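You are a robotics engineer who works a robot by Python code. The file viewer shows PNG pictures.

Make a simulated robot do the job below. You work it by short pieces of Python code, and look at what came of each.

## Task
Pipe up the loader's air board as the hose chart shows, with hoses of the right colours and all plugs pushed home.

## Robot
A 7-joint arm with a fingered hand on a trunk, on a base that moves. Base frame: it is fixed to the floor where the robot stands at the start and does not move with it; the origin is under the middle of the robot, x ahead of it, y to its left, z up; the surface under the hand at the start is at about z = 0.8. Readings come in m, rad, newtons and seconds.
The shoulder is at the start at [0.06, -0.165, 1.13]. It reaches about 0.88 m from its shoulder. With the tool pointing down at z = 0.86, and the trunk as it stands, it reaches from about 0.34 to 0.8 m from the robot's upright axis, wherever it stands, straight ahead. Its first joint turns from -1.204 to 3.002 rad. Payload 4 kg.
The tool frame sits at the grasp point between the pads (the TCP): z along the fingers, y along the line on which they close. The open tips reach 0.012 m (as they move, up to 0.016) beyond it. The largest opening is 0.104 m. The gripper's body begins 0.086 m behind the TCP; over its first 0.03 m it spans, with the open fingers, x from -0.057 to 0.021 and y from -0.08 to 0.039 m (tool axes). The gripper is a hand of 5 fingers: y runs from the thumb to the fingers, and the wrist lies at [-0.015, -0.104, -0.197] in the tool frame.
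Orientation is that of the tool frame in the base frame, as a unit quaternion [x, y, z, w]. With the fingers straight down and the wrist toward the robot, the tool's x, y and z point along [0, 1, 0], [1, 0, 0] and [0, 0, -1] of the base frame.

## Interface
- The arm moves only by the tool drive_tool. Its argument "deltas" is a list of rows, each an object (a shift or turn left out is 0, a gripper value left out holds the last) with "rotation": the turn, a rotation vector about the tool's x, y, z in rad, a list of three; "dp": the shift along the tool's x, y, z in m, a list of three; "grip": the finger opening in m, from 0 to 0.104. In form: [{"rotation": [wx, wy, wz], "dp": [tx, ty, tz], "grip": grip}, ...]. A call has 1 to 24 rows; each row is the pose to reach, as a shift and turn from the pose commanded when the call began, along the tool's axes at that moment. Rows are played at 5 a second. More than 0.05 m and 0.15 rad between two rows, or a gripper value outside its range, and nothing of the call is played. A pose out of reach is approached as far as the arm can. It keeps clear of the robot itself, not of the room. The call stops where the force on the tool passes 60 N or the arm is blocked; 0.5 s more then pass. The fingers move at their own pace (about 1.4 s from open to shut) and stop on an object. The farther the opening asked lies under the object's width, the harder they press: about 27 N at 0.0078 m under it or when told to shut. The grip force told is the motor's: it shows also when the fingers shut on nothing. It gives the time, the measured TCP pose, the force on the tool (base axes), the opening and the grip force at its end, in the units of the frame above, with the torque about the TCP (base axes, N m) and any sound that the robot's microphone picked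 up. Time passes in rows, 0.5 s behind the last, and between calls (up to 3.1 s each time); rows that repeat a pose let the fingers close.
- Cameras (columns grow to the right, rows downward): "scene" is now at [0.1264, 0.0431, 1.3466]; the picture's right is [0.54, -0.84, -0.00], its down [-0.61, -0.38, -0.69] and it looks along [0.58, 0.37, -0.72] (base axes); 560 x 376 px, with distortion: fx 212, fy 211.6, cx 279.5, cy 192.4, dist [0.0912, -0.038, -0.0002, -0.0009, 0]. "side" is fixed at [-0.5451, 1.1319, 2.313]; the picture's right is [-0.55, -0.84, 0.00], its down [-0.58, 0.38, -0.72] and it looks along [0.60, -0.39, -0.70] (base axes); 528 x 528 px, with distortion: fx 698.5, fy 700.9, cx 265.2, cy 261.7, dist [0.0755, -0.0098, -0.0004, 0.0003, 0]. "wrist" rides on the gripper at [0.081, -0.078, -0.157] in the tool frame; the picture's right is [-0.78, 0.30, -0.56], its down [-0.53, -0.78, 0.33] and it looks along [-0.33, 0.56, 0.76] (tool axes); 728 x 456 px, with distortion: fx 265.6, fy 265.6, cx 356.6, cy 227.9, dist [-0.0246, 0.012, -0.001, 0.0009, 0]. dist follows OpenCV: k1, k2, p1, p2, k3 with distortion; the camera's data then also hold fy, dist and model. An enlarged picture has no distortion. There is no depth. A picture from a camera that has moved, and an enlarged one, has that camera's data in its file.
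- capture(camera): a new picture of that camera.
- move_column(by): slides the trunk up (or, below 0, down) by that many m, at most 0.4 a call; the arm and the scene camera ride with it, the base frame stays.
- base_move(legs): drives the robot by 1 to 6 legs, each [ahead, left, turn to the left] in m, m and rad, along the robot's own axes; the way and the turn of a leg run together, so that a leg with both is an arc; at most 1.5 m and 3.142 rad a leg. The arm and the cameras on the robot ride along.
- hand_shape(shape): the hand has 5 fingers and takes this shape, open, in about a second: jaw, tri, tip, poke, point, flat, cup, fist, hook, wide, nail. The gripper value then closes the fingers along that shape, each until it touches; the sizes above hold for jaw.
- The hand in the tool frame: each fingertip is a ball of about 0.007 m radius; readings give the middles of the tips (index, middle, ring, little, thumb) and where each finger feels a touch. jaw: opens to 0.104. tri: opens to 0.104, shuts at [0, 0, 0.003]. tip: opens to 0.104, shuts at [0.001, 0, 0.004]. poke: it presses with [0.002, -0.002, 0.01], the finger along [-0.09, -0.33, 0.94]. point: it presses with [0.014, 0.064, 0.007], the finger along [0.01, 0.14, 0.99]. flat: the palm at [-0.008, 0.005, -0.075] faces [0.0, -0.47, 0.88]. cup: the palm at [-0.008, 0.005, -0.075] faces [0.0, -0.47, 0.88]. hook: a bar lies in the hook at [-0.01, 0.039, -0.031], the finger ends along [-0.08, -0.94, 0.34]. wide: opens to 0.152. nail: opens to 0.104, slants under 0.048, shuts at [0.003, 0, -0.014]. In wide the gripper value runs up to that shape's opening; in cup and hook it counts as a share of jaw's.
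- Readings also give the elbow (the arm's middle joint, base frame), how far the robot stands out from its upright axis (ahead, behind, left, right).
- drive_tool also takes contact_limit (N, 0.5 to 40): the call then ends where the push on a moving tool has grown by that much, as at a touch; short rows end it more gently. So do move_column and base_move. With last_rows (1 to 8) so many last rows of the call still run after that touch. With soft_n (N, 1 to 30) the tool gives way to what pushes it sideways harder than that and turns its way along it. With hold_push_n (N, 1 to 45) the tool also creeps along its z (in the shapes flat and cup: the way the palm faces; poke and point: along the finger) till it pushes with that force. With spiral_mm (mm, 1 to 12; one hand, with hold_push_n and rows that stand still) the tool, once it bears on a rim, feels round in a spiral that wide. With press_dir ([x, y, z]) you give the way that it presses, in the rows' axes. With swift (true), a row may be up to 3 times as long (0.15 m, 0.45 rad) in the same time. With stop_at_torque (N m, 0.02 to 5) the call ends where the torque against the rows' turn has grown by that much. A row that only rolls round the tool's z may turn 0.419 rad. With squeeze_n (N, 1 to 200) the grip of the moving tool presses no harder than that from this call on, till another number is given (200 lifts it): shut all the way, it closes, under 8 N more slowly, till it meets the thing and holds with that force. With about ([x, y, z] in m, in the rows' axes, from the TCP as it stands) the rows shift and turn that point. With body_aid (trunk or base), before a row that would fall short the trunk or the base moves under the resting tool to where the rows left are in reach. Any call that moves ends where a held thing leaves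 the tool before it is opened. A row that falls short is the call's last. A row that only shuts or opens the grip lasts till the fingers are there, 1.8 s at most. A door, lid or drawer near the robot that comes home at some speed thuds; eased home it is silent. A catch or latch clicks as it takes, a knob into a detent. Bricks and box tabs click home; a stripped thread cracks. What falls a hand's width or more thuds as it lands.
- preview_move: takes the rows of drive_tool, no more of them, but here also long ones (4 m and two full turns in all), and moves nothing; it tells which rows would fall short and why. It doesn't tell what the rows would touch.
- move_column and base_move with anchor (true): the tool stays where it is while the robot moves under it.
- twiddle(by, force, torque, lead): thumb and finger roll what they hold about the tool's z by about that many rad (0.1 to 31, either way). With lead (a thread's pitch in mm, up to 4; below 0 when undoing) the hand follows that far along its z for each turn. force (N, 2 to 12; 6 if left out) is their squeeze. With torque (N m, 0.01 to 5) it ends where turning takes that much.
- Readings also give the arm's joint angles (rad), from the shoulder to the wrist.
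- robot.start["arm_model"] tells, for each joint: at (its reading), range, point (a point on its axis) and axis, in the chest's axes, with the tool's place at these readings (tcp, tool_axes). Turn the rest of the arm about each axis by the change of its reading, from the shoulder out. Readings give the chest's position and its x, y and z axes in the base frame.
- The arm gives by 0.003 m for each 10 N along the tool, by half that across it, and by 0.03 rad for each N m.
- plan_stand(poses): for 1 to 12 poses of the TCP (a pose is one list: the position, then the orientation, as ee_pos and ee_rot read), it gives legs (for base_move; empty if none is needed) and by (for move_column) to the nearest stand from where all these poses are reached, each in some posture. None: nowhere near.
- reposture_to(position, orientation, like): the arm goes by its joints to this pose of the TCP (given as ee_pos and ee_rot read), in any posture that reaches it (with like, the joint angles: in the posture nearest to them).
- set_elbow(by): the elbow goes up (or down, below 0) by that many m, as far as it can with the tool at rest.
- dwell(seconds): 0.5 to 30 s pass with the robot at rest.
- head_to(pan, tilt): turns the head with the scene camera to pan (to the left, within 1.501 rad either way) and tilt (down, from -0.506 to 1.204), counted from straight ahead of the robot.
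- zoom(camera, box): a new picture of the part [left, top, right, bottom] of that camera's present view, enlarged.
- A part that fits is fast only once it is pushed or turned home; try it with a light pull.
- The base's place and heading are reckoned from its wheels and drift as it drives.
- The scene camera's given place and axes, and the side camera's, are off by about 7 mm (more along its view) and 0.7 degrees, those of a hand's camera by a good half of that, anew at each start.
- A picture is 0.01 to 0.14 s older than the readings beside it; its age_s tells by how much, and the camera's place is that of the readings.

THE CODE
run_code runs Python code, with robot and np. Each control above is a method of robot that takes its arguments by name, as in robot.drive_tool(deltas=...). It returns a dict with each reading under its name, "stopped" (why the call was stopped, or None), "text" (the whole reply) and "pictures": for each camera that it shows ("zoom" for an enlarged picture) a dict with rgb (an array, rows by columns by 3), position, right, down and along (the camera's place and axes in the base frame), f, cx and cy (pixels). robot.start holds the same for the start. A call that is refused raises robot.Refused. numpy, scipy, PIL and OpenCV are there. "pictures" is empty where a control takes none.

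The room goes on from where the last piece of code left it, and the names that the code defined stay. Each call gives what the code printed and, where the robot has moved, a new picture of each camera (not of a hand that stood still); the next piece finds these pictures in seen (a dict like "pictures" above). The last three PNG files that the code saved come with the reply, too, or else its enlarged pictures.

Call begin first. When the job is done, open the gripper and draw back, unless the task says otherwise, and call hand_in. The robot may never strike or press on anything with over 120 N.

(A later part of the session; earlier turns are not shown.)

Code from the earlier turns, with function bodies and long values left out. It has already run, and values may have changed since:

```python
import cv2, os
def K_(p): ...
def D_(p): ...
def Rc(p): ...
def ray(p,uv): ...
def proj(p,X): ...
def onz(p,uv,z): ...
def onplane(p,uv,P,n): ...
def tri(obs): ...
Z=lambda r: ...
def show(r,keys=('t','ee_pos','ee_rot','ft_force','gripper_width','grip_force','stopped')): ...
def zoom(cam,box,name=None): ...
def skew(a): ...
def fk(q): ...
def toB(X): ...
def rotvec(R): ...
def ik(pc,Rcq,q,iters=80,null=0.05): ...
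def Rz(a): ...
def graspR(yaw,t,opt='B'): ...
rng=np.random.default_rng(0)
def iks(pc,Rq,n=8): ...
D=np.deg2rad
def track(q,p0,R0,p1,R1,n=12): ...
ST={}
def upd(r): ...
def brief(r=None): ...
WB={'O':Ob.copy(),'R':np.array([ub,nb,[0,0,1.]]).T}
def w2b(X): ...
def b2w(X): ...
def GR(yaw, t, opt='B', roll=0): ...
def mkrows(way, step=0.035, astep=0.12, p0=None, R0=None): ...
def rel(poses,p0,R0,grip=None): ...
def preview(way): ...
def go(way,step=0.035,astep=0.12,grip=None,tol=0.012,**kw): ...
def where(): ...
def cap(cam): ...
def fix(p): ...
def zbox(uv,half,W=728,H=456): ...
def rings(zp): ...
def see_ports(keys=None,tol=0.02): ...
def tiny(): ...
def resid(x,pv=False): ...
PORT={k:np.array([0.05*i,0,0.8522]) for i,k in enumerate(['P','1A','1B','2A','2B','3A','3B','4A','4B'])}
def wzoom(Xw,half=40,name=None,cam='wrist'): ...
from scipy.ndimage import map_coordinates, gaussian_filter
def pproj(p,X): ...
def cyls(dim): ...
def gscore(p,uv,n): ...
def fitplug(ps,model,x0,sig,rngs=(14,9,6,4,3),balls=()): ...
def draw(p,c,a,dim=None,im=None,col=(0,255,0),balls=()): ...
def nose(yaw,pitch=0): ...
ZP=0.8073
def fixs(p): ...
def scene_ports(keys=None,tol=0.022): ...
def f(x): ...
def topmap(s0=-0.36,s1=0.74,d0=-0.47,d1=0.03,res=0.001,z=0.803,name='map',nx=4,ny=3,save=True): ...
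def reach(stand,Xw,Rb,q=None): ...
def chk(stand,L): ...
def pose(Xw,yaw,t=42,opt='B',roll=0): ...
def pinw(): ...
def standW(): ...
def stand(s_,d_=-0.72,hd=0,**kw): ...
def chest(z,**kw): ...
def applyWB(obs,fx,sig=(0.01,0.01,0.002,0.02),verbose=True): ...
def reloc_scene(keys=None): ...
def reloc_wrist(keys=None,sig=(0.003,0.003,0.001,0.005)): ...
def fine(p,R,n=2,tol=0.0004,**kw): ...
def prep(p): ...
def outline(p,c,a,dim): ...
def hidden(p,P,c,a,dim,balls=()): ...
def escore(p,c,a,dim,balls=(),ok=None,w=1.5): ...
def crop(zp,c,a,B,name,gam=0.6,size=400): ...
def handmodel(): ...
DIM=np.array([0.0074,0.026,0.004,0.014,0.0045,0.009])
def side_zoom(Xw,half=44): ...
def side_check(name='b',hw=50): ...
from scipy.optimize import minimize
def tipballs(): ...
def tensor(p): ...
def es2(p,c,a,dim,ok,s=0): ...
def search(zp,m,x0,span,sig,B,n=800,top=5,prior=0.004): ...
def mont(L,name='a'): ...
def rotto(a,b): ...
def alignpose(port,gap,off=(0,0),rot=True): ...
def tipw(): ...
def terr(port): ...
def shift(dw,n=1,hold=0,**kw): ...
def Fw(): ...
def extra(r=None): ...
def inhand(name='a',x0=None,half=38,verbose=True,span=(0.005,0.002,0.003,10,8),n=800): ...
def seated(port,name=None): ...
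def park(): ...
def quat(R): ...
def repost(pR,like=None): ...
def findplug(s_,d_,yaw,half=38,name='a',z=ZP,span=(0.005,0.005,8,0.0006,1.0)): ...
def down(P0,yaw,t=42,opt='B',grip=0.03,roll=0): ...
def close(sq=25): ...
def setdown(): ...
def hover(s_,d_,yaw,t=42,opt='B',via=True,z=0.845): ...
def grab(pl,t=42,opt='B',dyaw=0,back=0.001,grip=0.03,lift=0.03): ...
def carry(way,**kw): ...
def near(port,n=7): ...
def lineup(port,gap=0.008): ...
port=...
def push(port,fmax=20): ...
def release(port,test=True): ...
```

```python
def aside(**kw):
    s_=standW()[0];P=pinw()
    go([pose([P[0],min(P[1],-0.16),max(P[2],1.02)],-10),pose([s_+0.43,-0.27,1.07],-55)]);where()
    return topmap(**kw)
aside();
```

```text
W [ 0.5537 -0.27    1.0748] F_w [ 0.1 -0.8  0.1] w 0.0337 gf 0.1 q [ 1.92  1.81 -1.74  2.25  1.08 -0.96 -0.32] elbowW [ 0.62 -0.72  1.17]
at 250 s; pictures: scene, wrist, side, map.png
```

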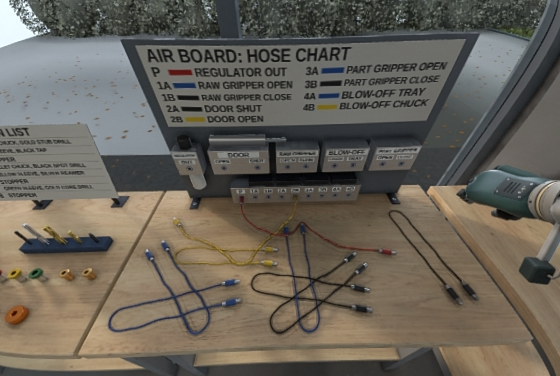

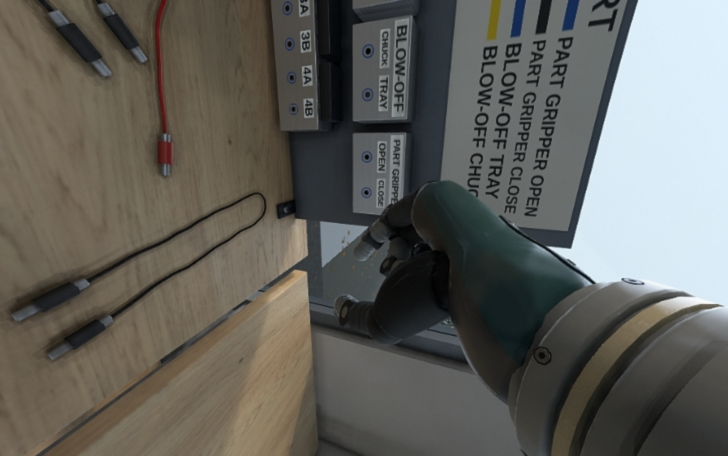

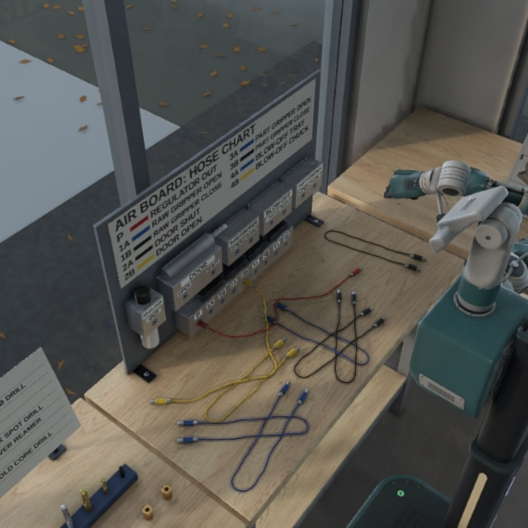

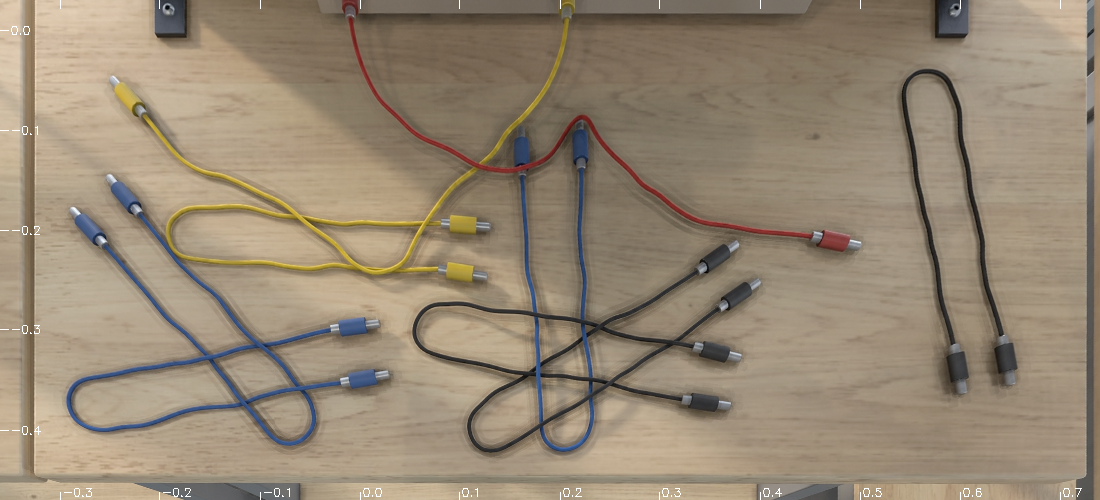

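```python
go([pose([0.3,-0.22,1.05],-15)]);stand(0.03,-0.71)
go([pose([0.0,-0.17,1.03],10)]);reloc_wrist(sig=(0.01,0.01,0.001,0.01))
if hover(-0.232,-0.07,36):
    pl=findplug(-0.232,-0.07,36,name=None);o1=ST['img']
    if grab(pl):
        inhand(None);o2=ST['img']
        if carry([pose([-0.2,-0.12,0.9],25),pose([-0.08,-0.13,0.97],5),pose([-0.04,-0.06,0.993],0)]):
            port='DO';lineup(port)
```

```text
stand [ 0.032 -0.714 -1.652  1.204] 
reloc n=3 [ 1.7  1.4  0.6 -0.1] rms 0.16 z0 0.6
W [-0.2289 -0.0725  0.8468] F_w [-0.8  0.3 -0.3] w 0.0337 gf 0.0 q [ 1.15 -0.16 -1.39  0.62  1.98 -0.78 -2.14] elbowW [ 0.13 -0.35  1.07] 
plug [-0.2298 -0.0731 42.1931  0.8068 -0.8334] (np.float64(0.614), 92)
down [-0.4 -1.5  0.2] [0.4 0.2 0.9] False
closed 0.0109 12.4 [ 0.  -0.1  2.2]
W [-0.2291 -0.079   0.8393] F_w [-0.2 -1.3 -0.5] w 0.0115 gf 11.3 q [ 1.16 -0.21 -1.37  0.49  2.07 -0.9  -2.32] elbowW [ 0.11 -0.35  1.08] 
inhand along,left,up [ 2.4 -1.4 -2.2] pitch,yaw [-0.6 -1.9] (np.float64(0.676), 65)
W [-0.0385 -0.0619  0.9969] F_w [ 0.6 -0.3  0.6] w 0.0115 gf 10.3 q [ 1.67  0.45 -1.82  1.59  1.22 -0.47 -0.44] elbowW [ 0.33 -0.35  1.22] 
reloc n=2 [-0.1 -2.6 -0.9  0.3] rms 0.06 z0 -0.2
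inhand along,left,up [ 0.5 -0.6 -0.8] pitch,yaw [ 1.4 -0. ] (np.float64(0.645), 67)
reloc n=2 [ 0.   1.2  0.9 -0.1] rms 0.09 z0 0.6
inhand along,left,up [ 0.8 -1.1 -0.5] pitch,yaw [1.3 0.6] (np.float64(0.634), 66)
(array([ -2.2, -11.1,  -0.8]), array([-0.6,  0. ]))
lined DO (array([ 0.1, -7. , -1.2]), array([-0.6,  0. ])) [-1.   0.1 -0.1]
at 283 s; pictures: scene, wrist, side, a.png
```

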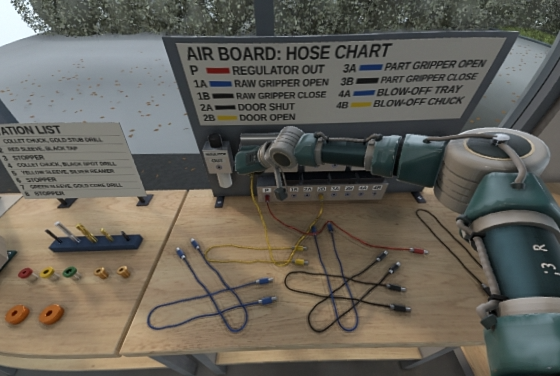

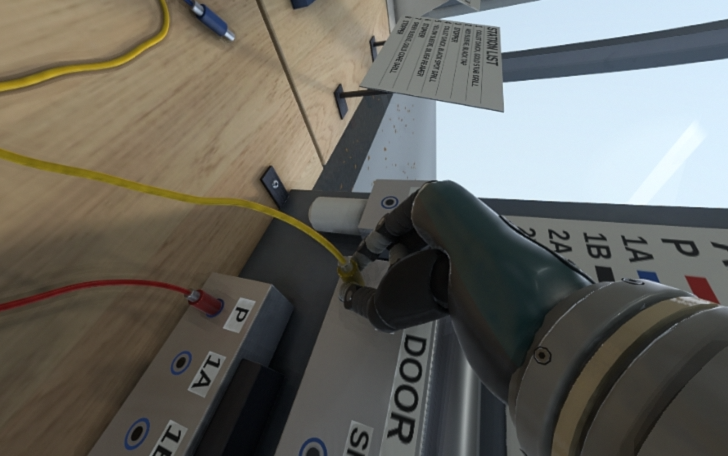

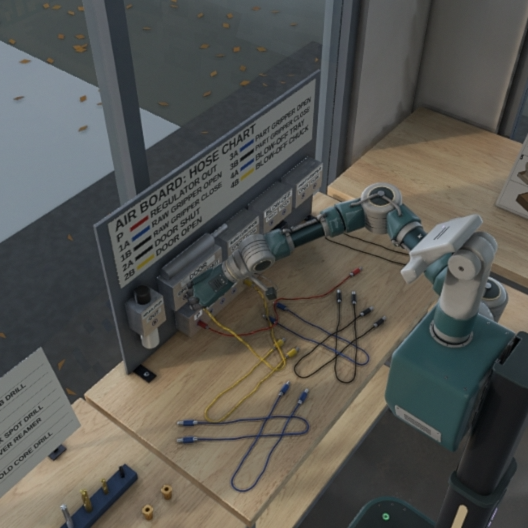

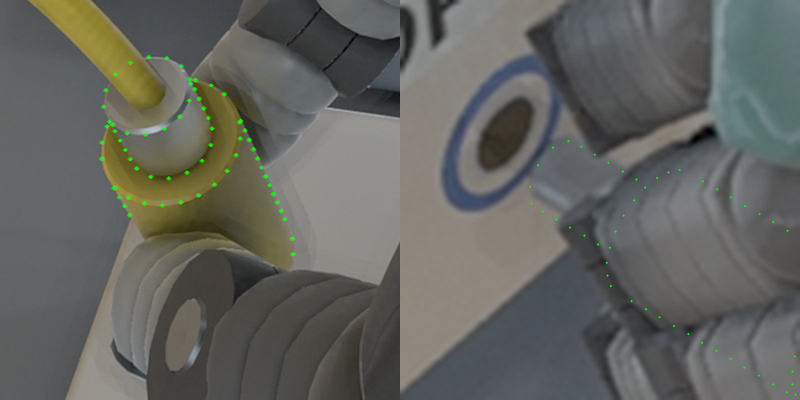

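```python
def finish(port,mp=True):
    if push(port):
        release(port)
        if mp: aside()
        return True
    inhand(None,x0=ST['ih']);print(terr(port));mont([ST['img'],side_check(None)]);return False
finish(port)
```

```text
[-0.4  5.   0.8] [ 1.2 -3.4 -0.1] 0.0102  
   [0.3 8.6 1.1] [ 0.8 -7.3 -0.6] 0.01  
   [-1.1 10.4  0.5] [  1.5 -11.1   0.2] 0.0101  
   [-0.8 12.8  1.6] [  3.1 -13.6   2. ] 0.0101  
   [-1.2 16.5 -0.6] [  1.2 -12.5   1.3] 0.01 snap 
  pull [ 1.6 13.6  0.1] [-1.9  3.9 -2.1]
W [-0.0398 -0.073   1.0482] F_w [ 0.7 -0.5  0.4] w 0.0284 gf 0.2 q [ 1.78  0.46 -1.81  1.63  1.36 -0.54 -0.48] elbowW [ 0.33 -0.35  1.25] 
reloc n=4 [-1.2  0.2 -0.8 -0.6] rms 0.12 z0 -0.1
seated DO [ 0.4  0.4 -0.2] [ 1.9 -1.1] (np.float64(0.597), 92)
W [ 0.4573 -0.2713  1.0749] F_w [-0.3 -0.2  0.4] w 0.0283 gf 0.1 q [ 1.83  1.8  -1.66  2.26  1.08 -0.96 -0.3 ] elbowW [ 0.53 -0.72  1.18]
at 305 s; pictures: scene, wrist, side, a.png, map.png
```

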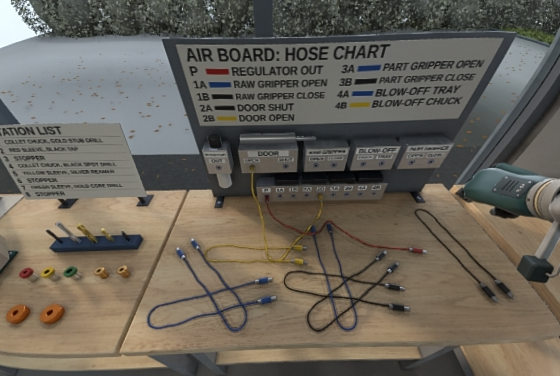

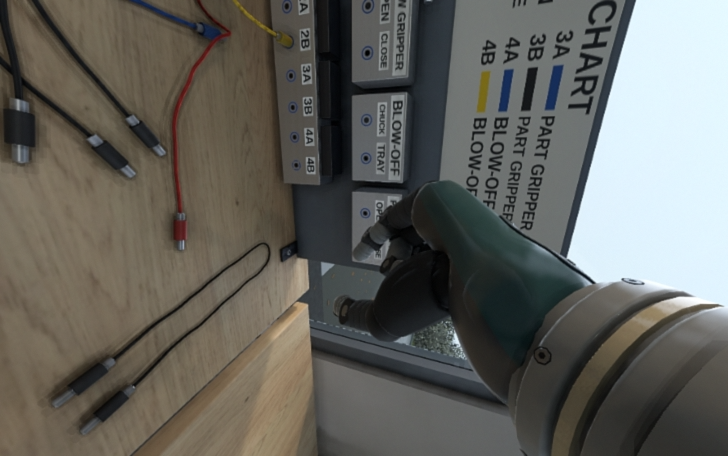

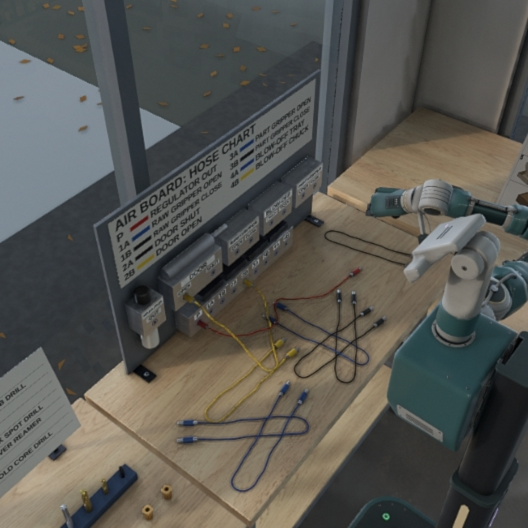

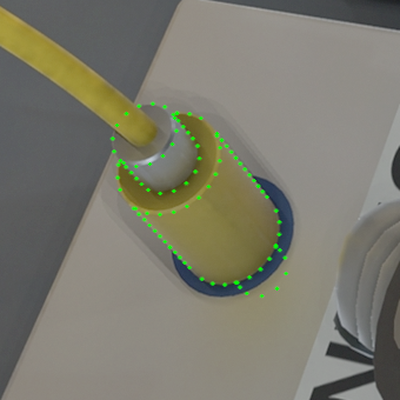

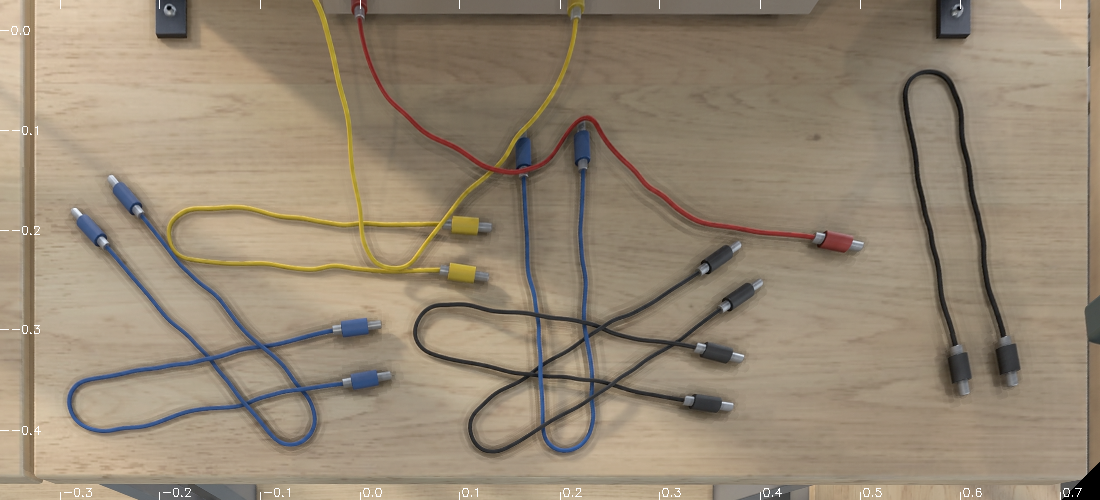

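```python
def pick(s_,d_,yaw,t=42,opt='B',**kw):
    if not hover(s_,d_,yaw,t,opt): return False
    pl=findplug(s_,d_,yaw,name='f');ST['pl']=pl
    if abs(pl[2]-yaw)>14 or np.hypot(pl[0]-s_,pl[1]-d_)>0.012: print('fit doubtful');return False
    if not grab(pl,t,opt,**kw): return False
    inhand('g');return True
if pick(0.473,-0.213,-98):
    if carry([pose([0.42,-0.22,0.92],-70),pose([0.25,-0.24,1.0],-20),pose([0.0,-0.25,1.03],0),pose([-0.15,-0.2,1.02],0),pose([-0.15,-0.06,0.993],0)]):
        port='REG';lineup(port);os.remove('f.png');os.remove('g.png')
```

```text
W [ 0.4724 -0.2095  0.8492] F_w [0.1 0.3 0.1] w 0.0283 gf 0.1 q [ 1.37  1.17 -1.94  1.84  0.33 -1.3   1.02] elbowW [ 0.51 -0.52  1.17] 
plug [   0.4699   -0.2136 -100.7113    0.8064   -1.2197] (np.float64(0.562), 94)
down [-1.6 -0.5  0.7] [-0.3  0.   1. ] True
closed 0.0071 16.9 [0.1 0.6 2. ]
W [ 0.464  -0.2136  0.8415] F_w [ 0.1 -1.  -0.3] w 0.0071 gf 10.7 q [ 1.33  1.14 -1.91  1.83  0.34 -1.35  1.05] elbowW [ 0.5  -0.51  1.16] 
inhand along,left,up [ 4.4  0.6 -2.2] pitch,yaw [-0.7  0.2] (np.float64(0.646), 65)
W [-0.15   -0.0627  0.996 ] F_w [ 1.   0.6 -0.8] w 0.0071 gf 10.9 q [ 1.54  0.17 -1.7   1.4   1.04 -0.59 -0.31] elbowW [ 0.24 -0.32  1.2 ] 
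reloc: too few 0
inhand along,left,up [ 6.3 -0.9 -4.2] pitch,yaw [-0.7 -2.2] (np.float64(0.602), 58)
reloc: too few 0
inhand along,left,up [ 4.8  0.1 -2.4] pitch,yaw [ 1.8 -5.2] (np.float64(0.652), 64)
(array([  3. , -14.1,   2.9]), array([3.5, 2.2]))
lined REG (array([  1.6, -10.5,  -1.3]), array([-0.5, -0.1])) [-0.2 -0.2 -0.4]
at 335 s; pictures: scene, wrist, side, a.png
```

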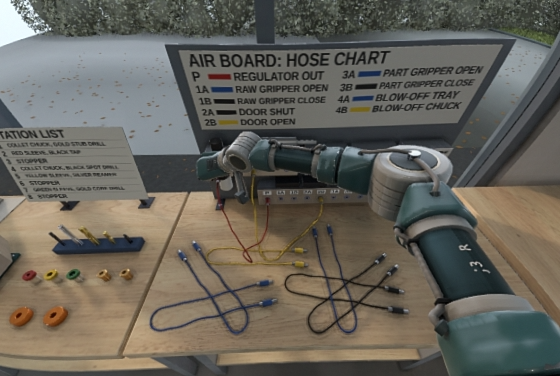

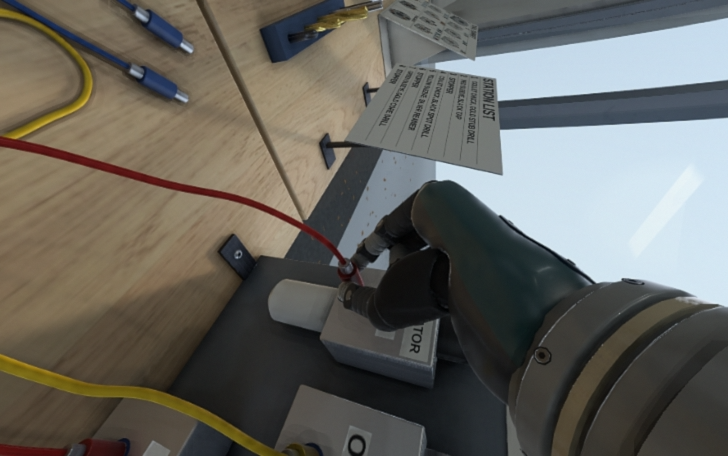

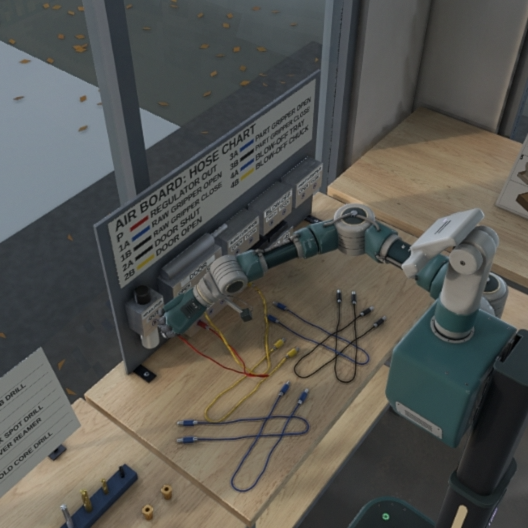

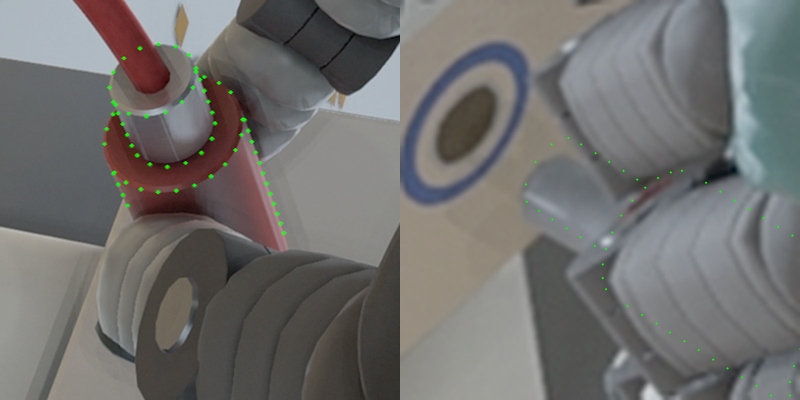

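```python
def side_zoom(Xw,half=44):
    zs=wzoom(Xw,half,None,cam='side');zs['_R']=Rc(zs);im=cv2.GaussianBlur(zs['rgb'].astype(float),(0,0),0.8)
    bl=np.clip((im[...,2]-im[...,0])/(im.sum(2)/3+10)-0.1,0,0.3)
    th=np.linspace(0,2*np.pi,24,endpoint=False);pts=[];wt=[]
    for k in PORT:
        u=pproj(zs,np.array([w2b(PORT[k]+0.0083*np.array([np.cos(a),0,np.sin(a)])) for a in th]))
        if u.min()>25 and u.max()<500: pts.append(u);wt+=[np.exp(-np.linalg.norm(PORT[k]-Xw)/0.06)]*24
    pts=np.vstack(pts);wt=np.array(wt);g=np.arange(-24,24.1,0.5);bl=gaussian_filter(bl,1.0)
    S=np.array([[map_coordinates(bl,[pts[:,1]+dy,pts[:,0]+dx],order=1)@wt for dx in g] for dy in g]);i,j=np.unravel_index(S.argmax(),S.shape)
    zs['cx']+=g[j];zs['cy']+=g[i];ST['soff']=(g[j],g[i]);return zs
def joint(ws=0.35):
    mt,m=handmodel();zp=ST['zp'];B=tipballs();x0=np.array(ST['ih']);zs=side_zoom(tipw()[0])
    c,a,dim=m(x0);P,T,I=outline(zp,c,a,dim);ok=(I[:,2]>0)&~hidden(zp,P,c,a,dim,B)
    P,T,I=outline(zs,c,a,dim);oks=(I[:,0]==1)&((P-c)@a>0.019)&(I[:,2]>0)&~hidden(zs,P,c,a,dim)
    span=np.array([0.004,0.002,0.002,5,5,0.0007,0.0007])
    def mm(y):
        x=x0+(y*span)[:5];c,a,dim=m(x);return x,c,a,c+WB['R']@np.array([y[5]*span[5],0,y[6]*span[6]])
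    def F(y,s):
        x,c,a,c2=mm(y);return -es2(zp,c,a,DIM,ok,s)-ws*es2(zs,c2,a,DIM,oks,min(s,1.5))+0.004*(y[:5]@y[:5])+0.006*(y[5:]@y[5:])
    res=[]
    for i in range(5):
        y=rng.normal(0,0.3,7)*(i>0)
        for s,st in ((1.5,0.3),(0,0.1)):
            so=minimize(F,y,args=(s,),method='Nelder-Mead',options=dict(initial_simplex=np.vstack([y,y+np.eye(7)*st]),maxfev=300));y=so.x
        res.append((so.fun,y))
    res.sort(key=lambda r:r[0]);y=res[0][1];x,c,a,c2=mm(y)
    ST['ih']=x;ST['pc'],ST['pa']=mt(x);ST['pc']=ST['pc']+ST['R'].T@(c2-c);ST['img']=crop(zp,c,a,B,None)
    print('joint',(x[:3]*1000).round(1),x[3:].round(1),(y[5:]*span[5:]*1000).round(1),'w %.2f s %.2f'%(es2(zp,c,a,DIM,ok,0),es2(zs,c2,a,DIM,oks,0)),ST['soff'])
inhand(None,x0=ST['ih']);print(terr(port));joint();print(terr(port));mont([ST['img'],side_check(None)])
```

```text
inhand along,left,up [ 5.6  0.8 -1.4] pitch,yaw [ 2.  -1.8] (np.float64(0.657), 65)
(array([-1. , -9.8, -0.1]), array([-3.9,  0.1]))
joint [ 3.9  0.3 -1. ] [ 0.5 -0.2] [-0.  -0.6] w 0.64 s 0.43 (np.float64(7.5), np.float64(-11.0))
(array([ -1.3, -11.5,  -1.1]), array([-5.5, -1.3]))
at 335 s; pictures: a.png
```

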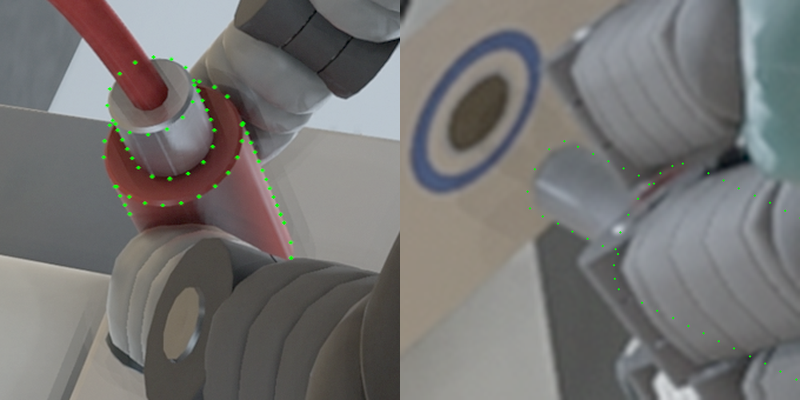

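```python
def measure(port,rl=True):
    if rl: reloc_wrist(near(port),sig=(0.002,0.002,0.002,0.002))
    inhand(None,x0=ST['ih'],span=(0.004,0.002,0.002,6,6),n=500,verbose=False);joint();print('  err',*terr(port))
def lineup(port,gap=0.007,first=True):
    if first:
        reloc_wrist(near(port,9),sig=(0.004,0.004,0.002,0.004));inhand(None,x0=ST['ih']*[1,0,1,1,1])
        go([alignpose(port,gap+0.002)],step=0.008,astep=0.05,contact_limit=6)
        measure(port)
    e,a=terr(port)
    if np.abs(a).max()>3.5 or np.hypot(e[0],e[2])>3:
        go([alignpose(port,gap)],step=0.008,astep=0.05,contact_limit=6);measure(port)
    img=[ST['img'],side_check(None)]
    for i in range(3):
        e,_=terr(port)
        if np.hypot(e[0],e[2])<0.7:break
        shift([-0.7*e[0]/1000,max(0,-0.005-e[1]/1000)*0.6,-0.7*e[2]/1000],contact_limit=5)
    e,a=terr(port);print('lined',port,e,a,Fw());mont(img,'l')
    return np.hypot(e[0],e[2])<1.8 and np.abs(a).max()<5
if lineup(port,first=False): finish(port)
```

```text
reloc: too few 0
joint [ 3.3  0.  -2.5] [ 2.1 -1.7] [-0.1 -0. ] w 0.64 s 0.27 (np.float64(7.0), np.float64(-10.5))
  err [-1.  -6.4  0.3] [1.5 1.7]
lined REG [ 0.4 -5.3  0.5] [1.4 1.7] [-0.2 -0.6 -0.6]
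   [0.8 5.5 0.1] [-0.2 -3.7 -0.5] 0.0067  
   [-1.5  8.6  1.6] [ 0.7 -8.9  0.1] 0.007  
   [-0.8  9.6 -0.4] [  1.6 -13.4   0.6] 0.007  
   [-0.4 14.2 -0.5] [  2.  -14.7   0.9] 0.0071 snap 
  pull [ 1.6 12.5 -0.5] [ 0.2  3.2 -0.1]
W [-0.149  -0.0795  1.0489] F_w [ 0.2 -0.2 -0.8] w 0.0301 gf 0.0 q [ 1.66  0.2  -1.7   1.48  1.11 -0.64 -0.27] elbowW [ 0.25 -0.32  1.24] 
reloc: too few 0
seated REG [ 1.7  1.8 -0.9] [1.7 0.5] (np.float64(0.586), 92)
W [ 0.4577 -0.2717  1.0731] F_w [0.3 0.8 0.2] w 0.0301 gf 0.1 q [ 1.66  1.81 -1.56  2.26  1.03 -0.88 -0.24] elbowW [ 0.53 -0.72  1.2 ]
at 359 s; pictures: scene, wrist, side, l.png, a.png, map.png
```

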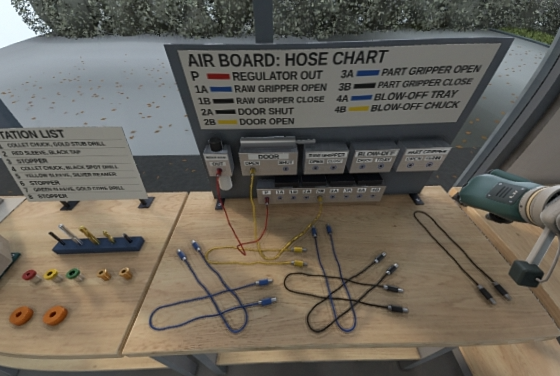

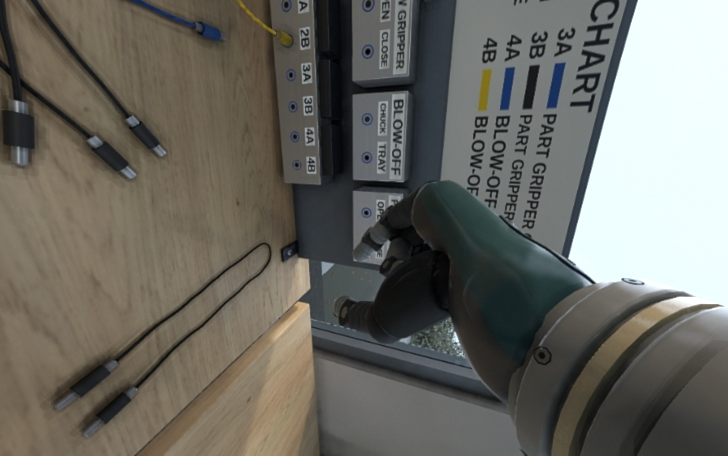

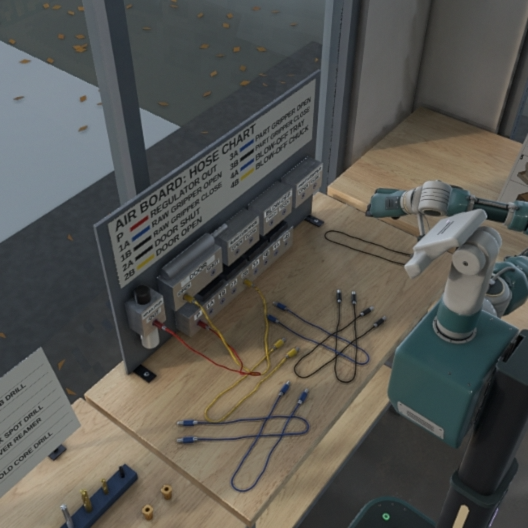

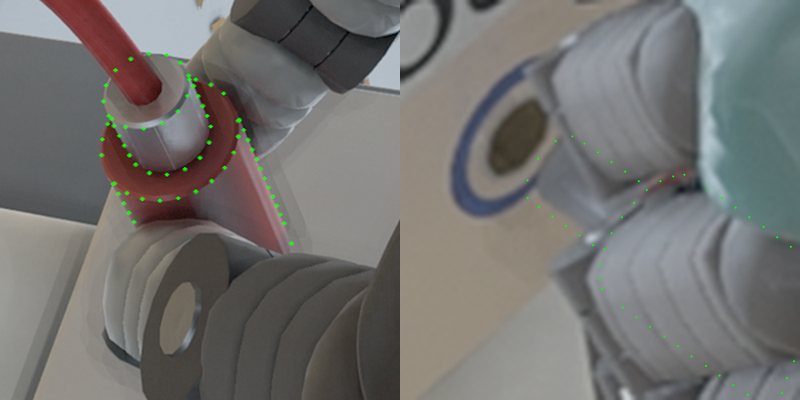

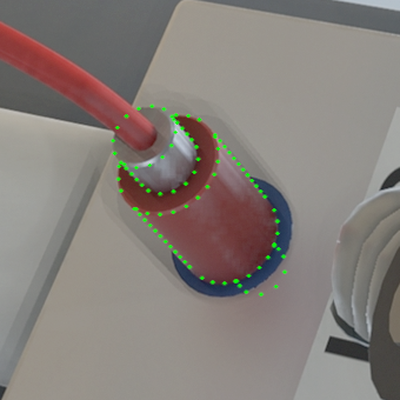

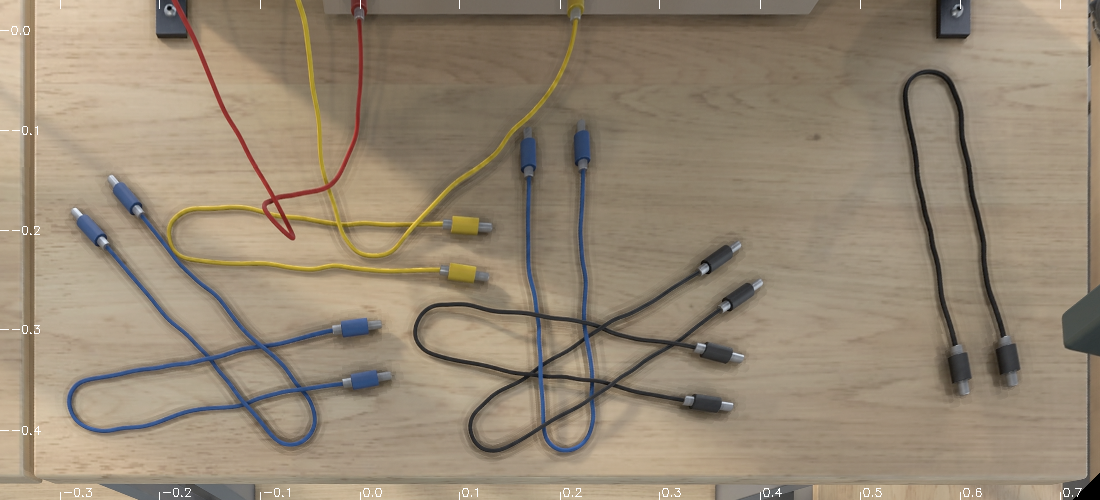

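```python
def rm(*n):
    for k in n:
        if os.path.exists(k+'.png'): os.remove(k+'.png')
go([pose([0.25,-0.22,1.02],-60)]);stand(-0.06,-0.72);go([pose([0.14,-0.2,1.0],-70)]);reloc_wrist(sig=(0.01,0.01,0.001,0.01))
if pick(0.102,-0.198,-94):
    if carry([pose([0.16,-0.19,0.87],-70),pose([0.19,-0.18,0.9],-30)]):
        stand(0.17,-0.70)
        if carry([pose([0.4,-0.12,0.88],0)]):
            reloc_wrist(sig=(0.01,0.01,0.001,0.01))
            if carry([pose([0.4,-0.06,0.855],0)]):
                port='4B';rm('f','g');print(lineup(port))
```

```text
stand [-0.061 -0.724  0.44   1.21 ] 
reloc n=8 [ 3.3 -0.7 -0.  -0.6] rms 0.14 z0 -0.2
W [ 0.0993 -0.1967  0.848 ] F_w [ 0.2 -0.5 -0.5] w 0.0301 gf 0.1 q [ 1.22  0.57 -1.77  1.83  0.4  -1.83  1.18] elbowW [ 0.27 -0.38  1.1 ] 
plug [  0.0999  -0.1971 -93.9429   0.8065  -0.7196] (np.float64(0.561), 94)
down [-1.6  0.8  0.5] [-0.8 -0.8  0.4] True
closed 0.0067 24.7 [0.3 0.7 2.4]
W [ 0.0958 -0.1964  0.8407] F_w [0.7 0.3 0.3] w 0.0083 gf 11.4 q [ 1.21  0.55 -1.78  1.81  0.39 -1.83  1.19] elbowW [ 0.26 -0.38  1.1 ] 
inhand along,left,up [ 4.1 -0.2 -3.1] pitch,yaw [-0.2  1.2] (np.float64(0.682), 67)
W [ 0.1886 -0.1822  0.9024] F_w [ 0.1 -0.9 -0.1] w 0.0087 gf 11.0 q [ 1.63  1.3  -2.12  2.1   0.29 -0.5   0.32] elbowW [ 0.42 -0.55  1.2 ] 
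stand [ 0.17  -0.693  0.532  1.202] 
W [ 0.4031 -0.1215  0.8843] F_w [-0.4 -0.1 -0.3] w 0.0092 gf 11.2 q [ 1.92  1.04 -2.57  1.75  0.34  0.21  0.16] elbowW [ 0.62 -0.46  1.25] 
reloc n=5 [-2.2  1.1 -0.5 -0.4] rms 0.07 z0 -0.7
W [ 0.3992 -0.0601  0.8574] F_w [ 0.1 -0.  -0.8] w 0.0093 gf 11.1 q [ 1.72  0.91 -2.4   1.49  0.28  0.29  0.26] elbowW [ 0.6  -0.41  1.22] 
reloc: too few 1
inhand along,left,up [ 3.5 -0.3 -1.5] pitch,yaw [-0.9  0.2] (np.float64(0.605), 66)
reloc: too few 1
joint [ 2.6 -3.8 -3.2] [-0.3 -1.4] [0.3 0.2] w 0.59 s 0.59 (np.float64(13.0), np.float64(-3.0))
  err [  3.3 -10.4  -1.4] [1.7 0.7]
reloc: too few 1
joint [ 4.1 -3.8 -2.1] [-1.3  0.9] [0.3 0.1] w 0.56 s 0.42 (np.float64(13.0), np.float64(-3.0))
  err [ 0.2 -5.1  0.7] [-2. -1.]
lined 4B [-0.  -4.5  0.5] [-2. -1.] [ 0.2  0.5 -0.9]
True
at 392 s; pictures: scene, wrist, side, l.png
```

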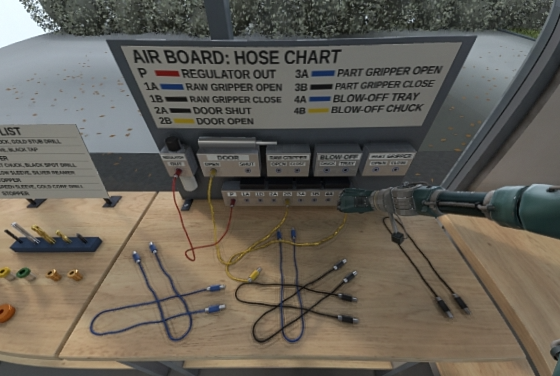

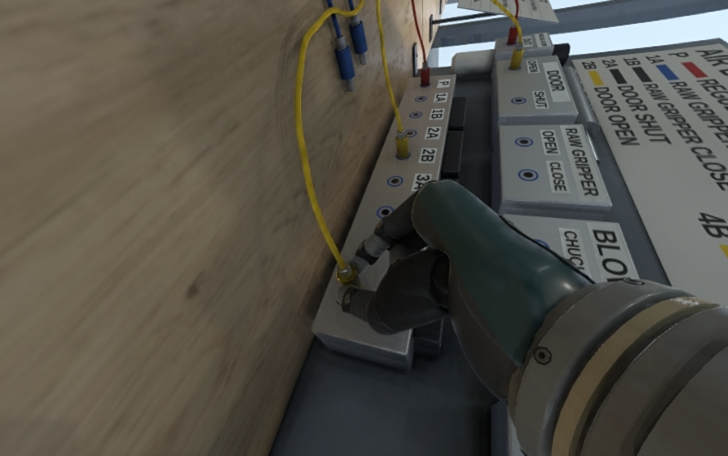

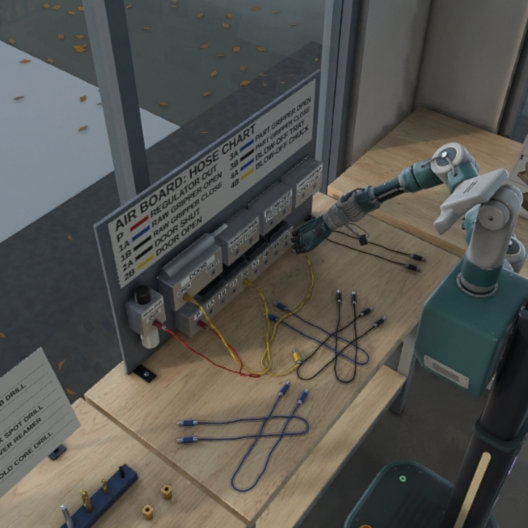

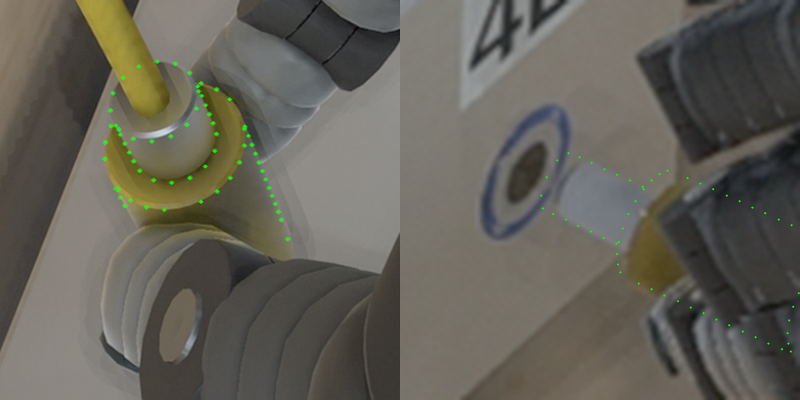

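```python
finish(port)
```

```text
[0.3 5.5 1.6] [ 0.6 -4.5 -0.4] 0.0091  
   [-1.1 10.3  0.9] [ 0.7 -6.5  0.2] 0.0087  
   [-0.2 10.7 -1. ] [ 1.3 -9.8  1.1] 0.0087  
   [-0.5 12.1 -1. ] [  0.4 -14.    1.3] 0.0087  
   [ 0.1 15.  -0.6] [  0.8 -13.3   0.3] 0.0086 snap 
  pull [ 0.8 13.3 -0. ] [ 0.9  2.6 -1.8]
W [ 0.3972 -0.0762  0.9119] F_w [ 0.8  0.4 -0.2] w 0.0311 gf 0.1 q [ 1.88  0.99 -2.45  1.62  0.02  0.29  0.53] elbowW [ 0.62 -0.44  1.25] 
reloc n=3 [-0.5  0.5 -0.1 -0.1] rms 0.10 z0 -0.8
seated 4B [-0.5  1.  -0.2] [ 1.4 -1.1] (np.float64(0.602), 92)
W [ 0.6023 -0.2725  1.0768] F_w [1.2 0.  0.1] w 0.031 gf 0.2 q [ 2.27  1.96 -2.    2.31 -2.08  1.1   2.73] elbowW [ 0.66 -0.71  1.13]
at 410 s; pictures: scene, wrist, side, a.png, map.png
```

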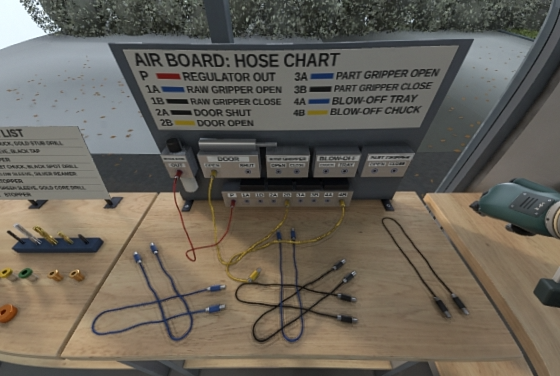

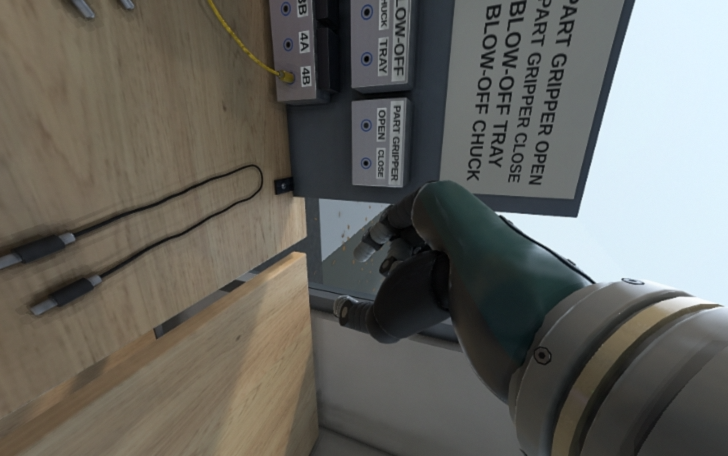

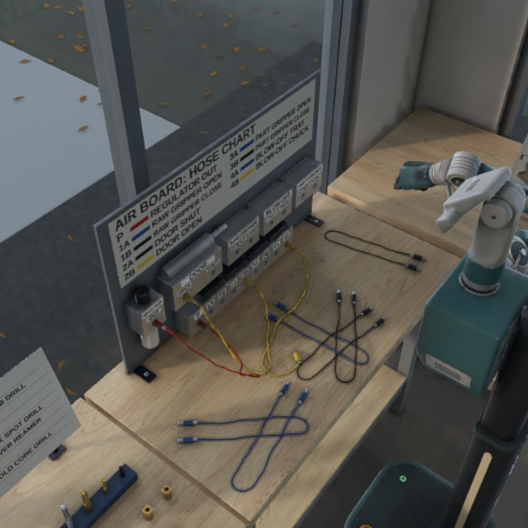

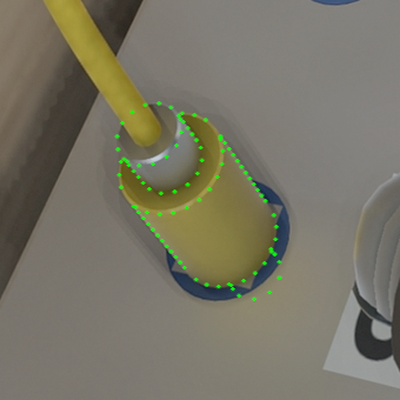

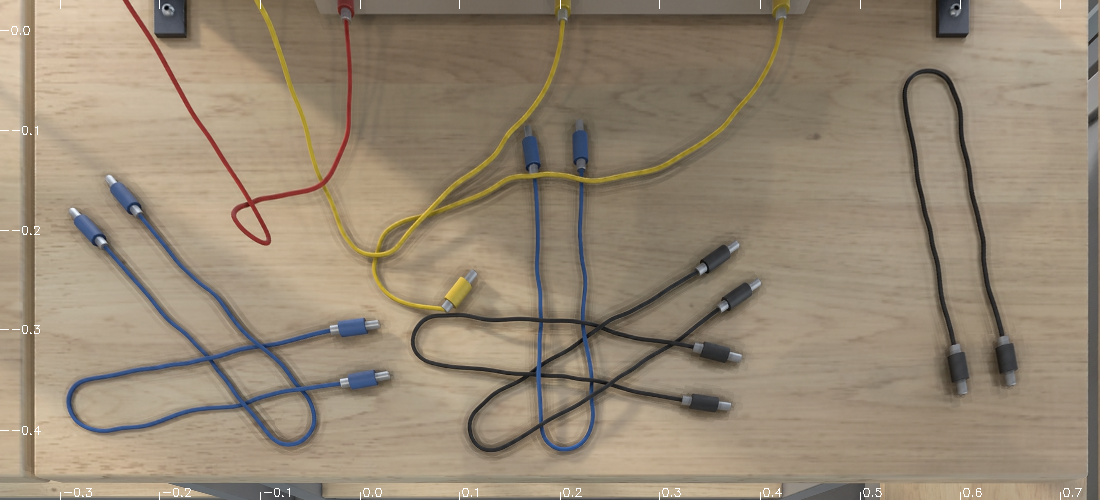

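```python
def tidy(pR):
    q=reach(standW(),b2w(pR[0]),pR[1])[0]
    if ST['q'][5]>0 or np.abs(ST['q'][4:]-q[4:]).max()>1.6:
        mid=pose([standW()[0]+0.25,-0.25,1.08],-35);go([mid]);
        if ST['q'][5]>0 or abs(ST['q'][6])>1.8: repost(mid)
    return go([pR])
chk((-0.25,-0.74,0,1.26),[('bA',(0.004,-0.347,ZP),-83,42)])
tidy(pose([0.4,-0.25,1.05],-50));chest(1.26);stand(-0.25,-0.74)
go([pose([0.03,-0.25,1.06],-55)]);reloc_wrist(sig=(0.01,0.01,0.001,0.01))
if pick(0.004,-0.349,-83):
    carry([pose([0.05,-0.33,0.9],-65),pose([0.06,-0.3,0.97],-45)])
```

```text
stand (-0.25, -0.74, 0, 1.26)
  bA    err   0 [ 0.26  0.9  -1.12  2.08 -0.31 -1.55  0.83] elbow [ 0.17 -0.62  1.05]
W [ 0.4206 -0.2513  1.0824] F_w [1.  0.5 1.2] w 0.031 gf 0.0 q [ 1.95  1.58 -1.82  2.51  0.99 -0.97 -0.09] elbowW [ 0.68 -0.61  1.21] 
GO short: err 0.0343 0.238 None
stand [-0.24  -0.739  0.388  1.258] 
reloc n=11 [ 2.8  1.7 -0.8 -0. ] rms 0.23 z0 -1.6
W [ 0.0028 -0.35    0.8496] F_w [ 0.2 -0.1  0.2] w 0.031 gf 0.2 q [ 1.17  0.88 -2.13  2.22  0.06 -1.75  1.35] elbowW [ 0.17 -0.47  1.16] 
plug [  0.0079  -0.3487 -79.4386   0.8074  -0.2635] (np.float64(0.575), 94)
down [-1.5  0.7  2.1] [ 0.8 -1.   0.7] True
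closed 0.0092 24.3 [0.2 0.9 2.6]
W [ 0.0054 -0.3499  0.8424] F_w [ 0.1  0.4 -0.3] w 0.0122 gf 11.2 q [ 1.15  0.92 -2.14  2.22 -0.02 -1.69  1.32] elbowW [ 0.18 -0.48  1.16] 
inhand along,left,up [-3.7  2.1 -1.5] pitch,yaw [-1.1  2.4] (np.float64(0.591), 71)
W [ 0.057 -0.301  0.974] F_w [-0.5 -0.  -0.4] w 0.01 gf 11.0 q [ 1.51  1.58 -2.05  2.39  0.14 -0.78  0.46] elbowW [ 0.26 -0.66  1.25]
at 439 s; pictures: scene, wrist, side, f.png, g.png
```

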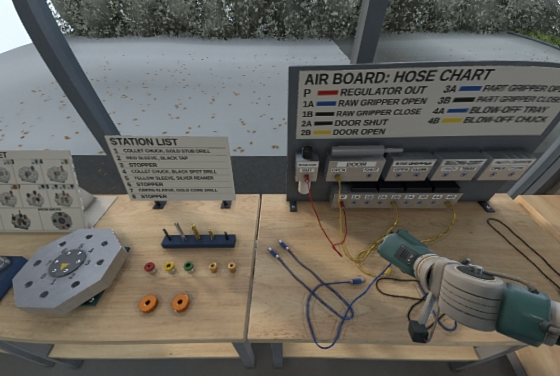

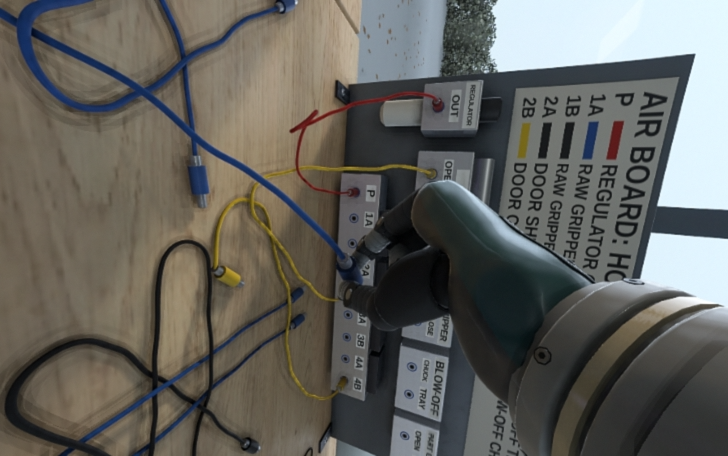

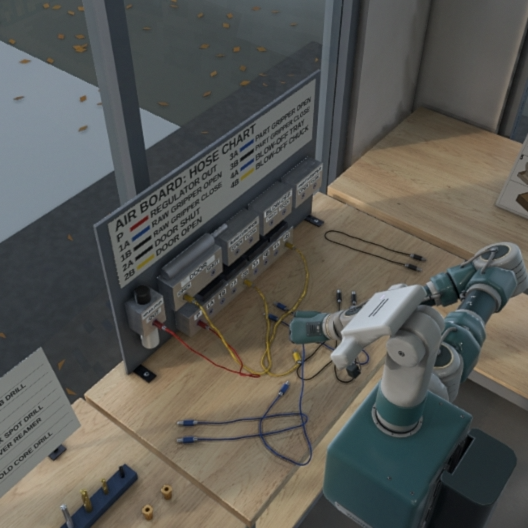

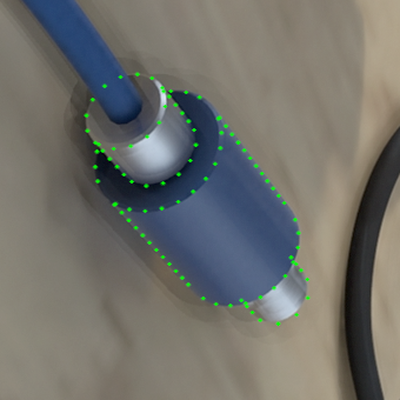

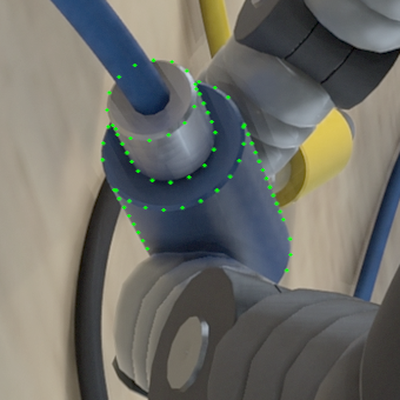

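```python
def grab(pl,t=42,opt='B',dyaw=0,back=0.0025,grip=0.03,lift=0.03):
    n=np.array([-np.sin(D(pl[2])),np.cos(D(pl[2]))]);P0=pl[:2]-back*n
    if not down(P0,pl[2]+dyaw,t,opt,grip): return False
    close()
    if ST['r']['gripper_width']<0.005: print('nothing held');return False
    shift([0,0,lift],n=4);where();return True
def toport(port,pre=None):
    X=PORT[port]
    if not carry((pre or [])+[pose([X[0],-0.12,X[2]+0.03],0)]): return False
    reloc_wrist(sig=(0.01,0.01,0.001,0.01))
    if not carry([pose([X[0],-0.06,X[2]+0.003],0)]): return False
    rm('f','g');return lineup(port)
if carry([pose([0.0,-0.24,1.0],-25)]):
    stand(0.13,-0.70);where();chest(1.22)
    port='4A';print(toport(port))
```

```text
W [ 0.0015 -0.2409  1.0036] F_w [-0.1 -0.2 -1.4] w 0.01 gf 11.2 q [ 1.6   1.45 -1.96  2.25  0.57 -0.51 -0.03] elbowW [ 0.25 -0.62  1.26] 
stand [ 0.129 -0.698  1.078  1.26 ] 
W [ 0.3649 -0.1966  1.0042] F_w [ 0.  -0.2  0.1] w 0.0097 gf 11.2 q [ 1.6   1.45 -1.96  2.25  0.57 -0.51 -0.03] elbowW [ 0.62 -0.57  1.26] 
W [ 0.3499 -0.1242  0.8851] F_w [ 0.5 -0.5  0.2] w 0.0097 gf 11.8 q [ 1.88  1.03 -2.57  1.75  0.55  0.2  -0.05] elbowW [ 0.57 -0.45  1.26] 
reloc n=5 [-3.6  2.4  1.1  3.8] rms 0.12 z0 -0.5
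W [ 0.3487 -0.0604  0.8583] F_w [0.8 0.  0.3] w 0.0097 gf 11.2 q [ 1.72  0.89 -2.42  1.48  0.39  0.29  0.18] elbowW [ 0.55 -0.41  1.22] 
reloc: too few 1
inhand along,left,up [-1.9 -0.7 -2. ] pitch,yaw [ 1.1 -1.4] (np.float64(0.562), 68)
reloc: too few 0
joint [-2.5  0.4 -1.8] [ 3.2 -2.3] [-0.  -0.1] w 0.57 s 0.51 (np.float64(22.5), np.float64(0.0))
  err [ 0.  -9.4  1. ] [1.1 2. ]
lined 4A [ 0.1 -4.6  0.6] [1.1 2.3] [ 0.1 -1.   0.1]
True
at 455 s; pictures: scene, wrist, side, l.png
```

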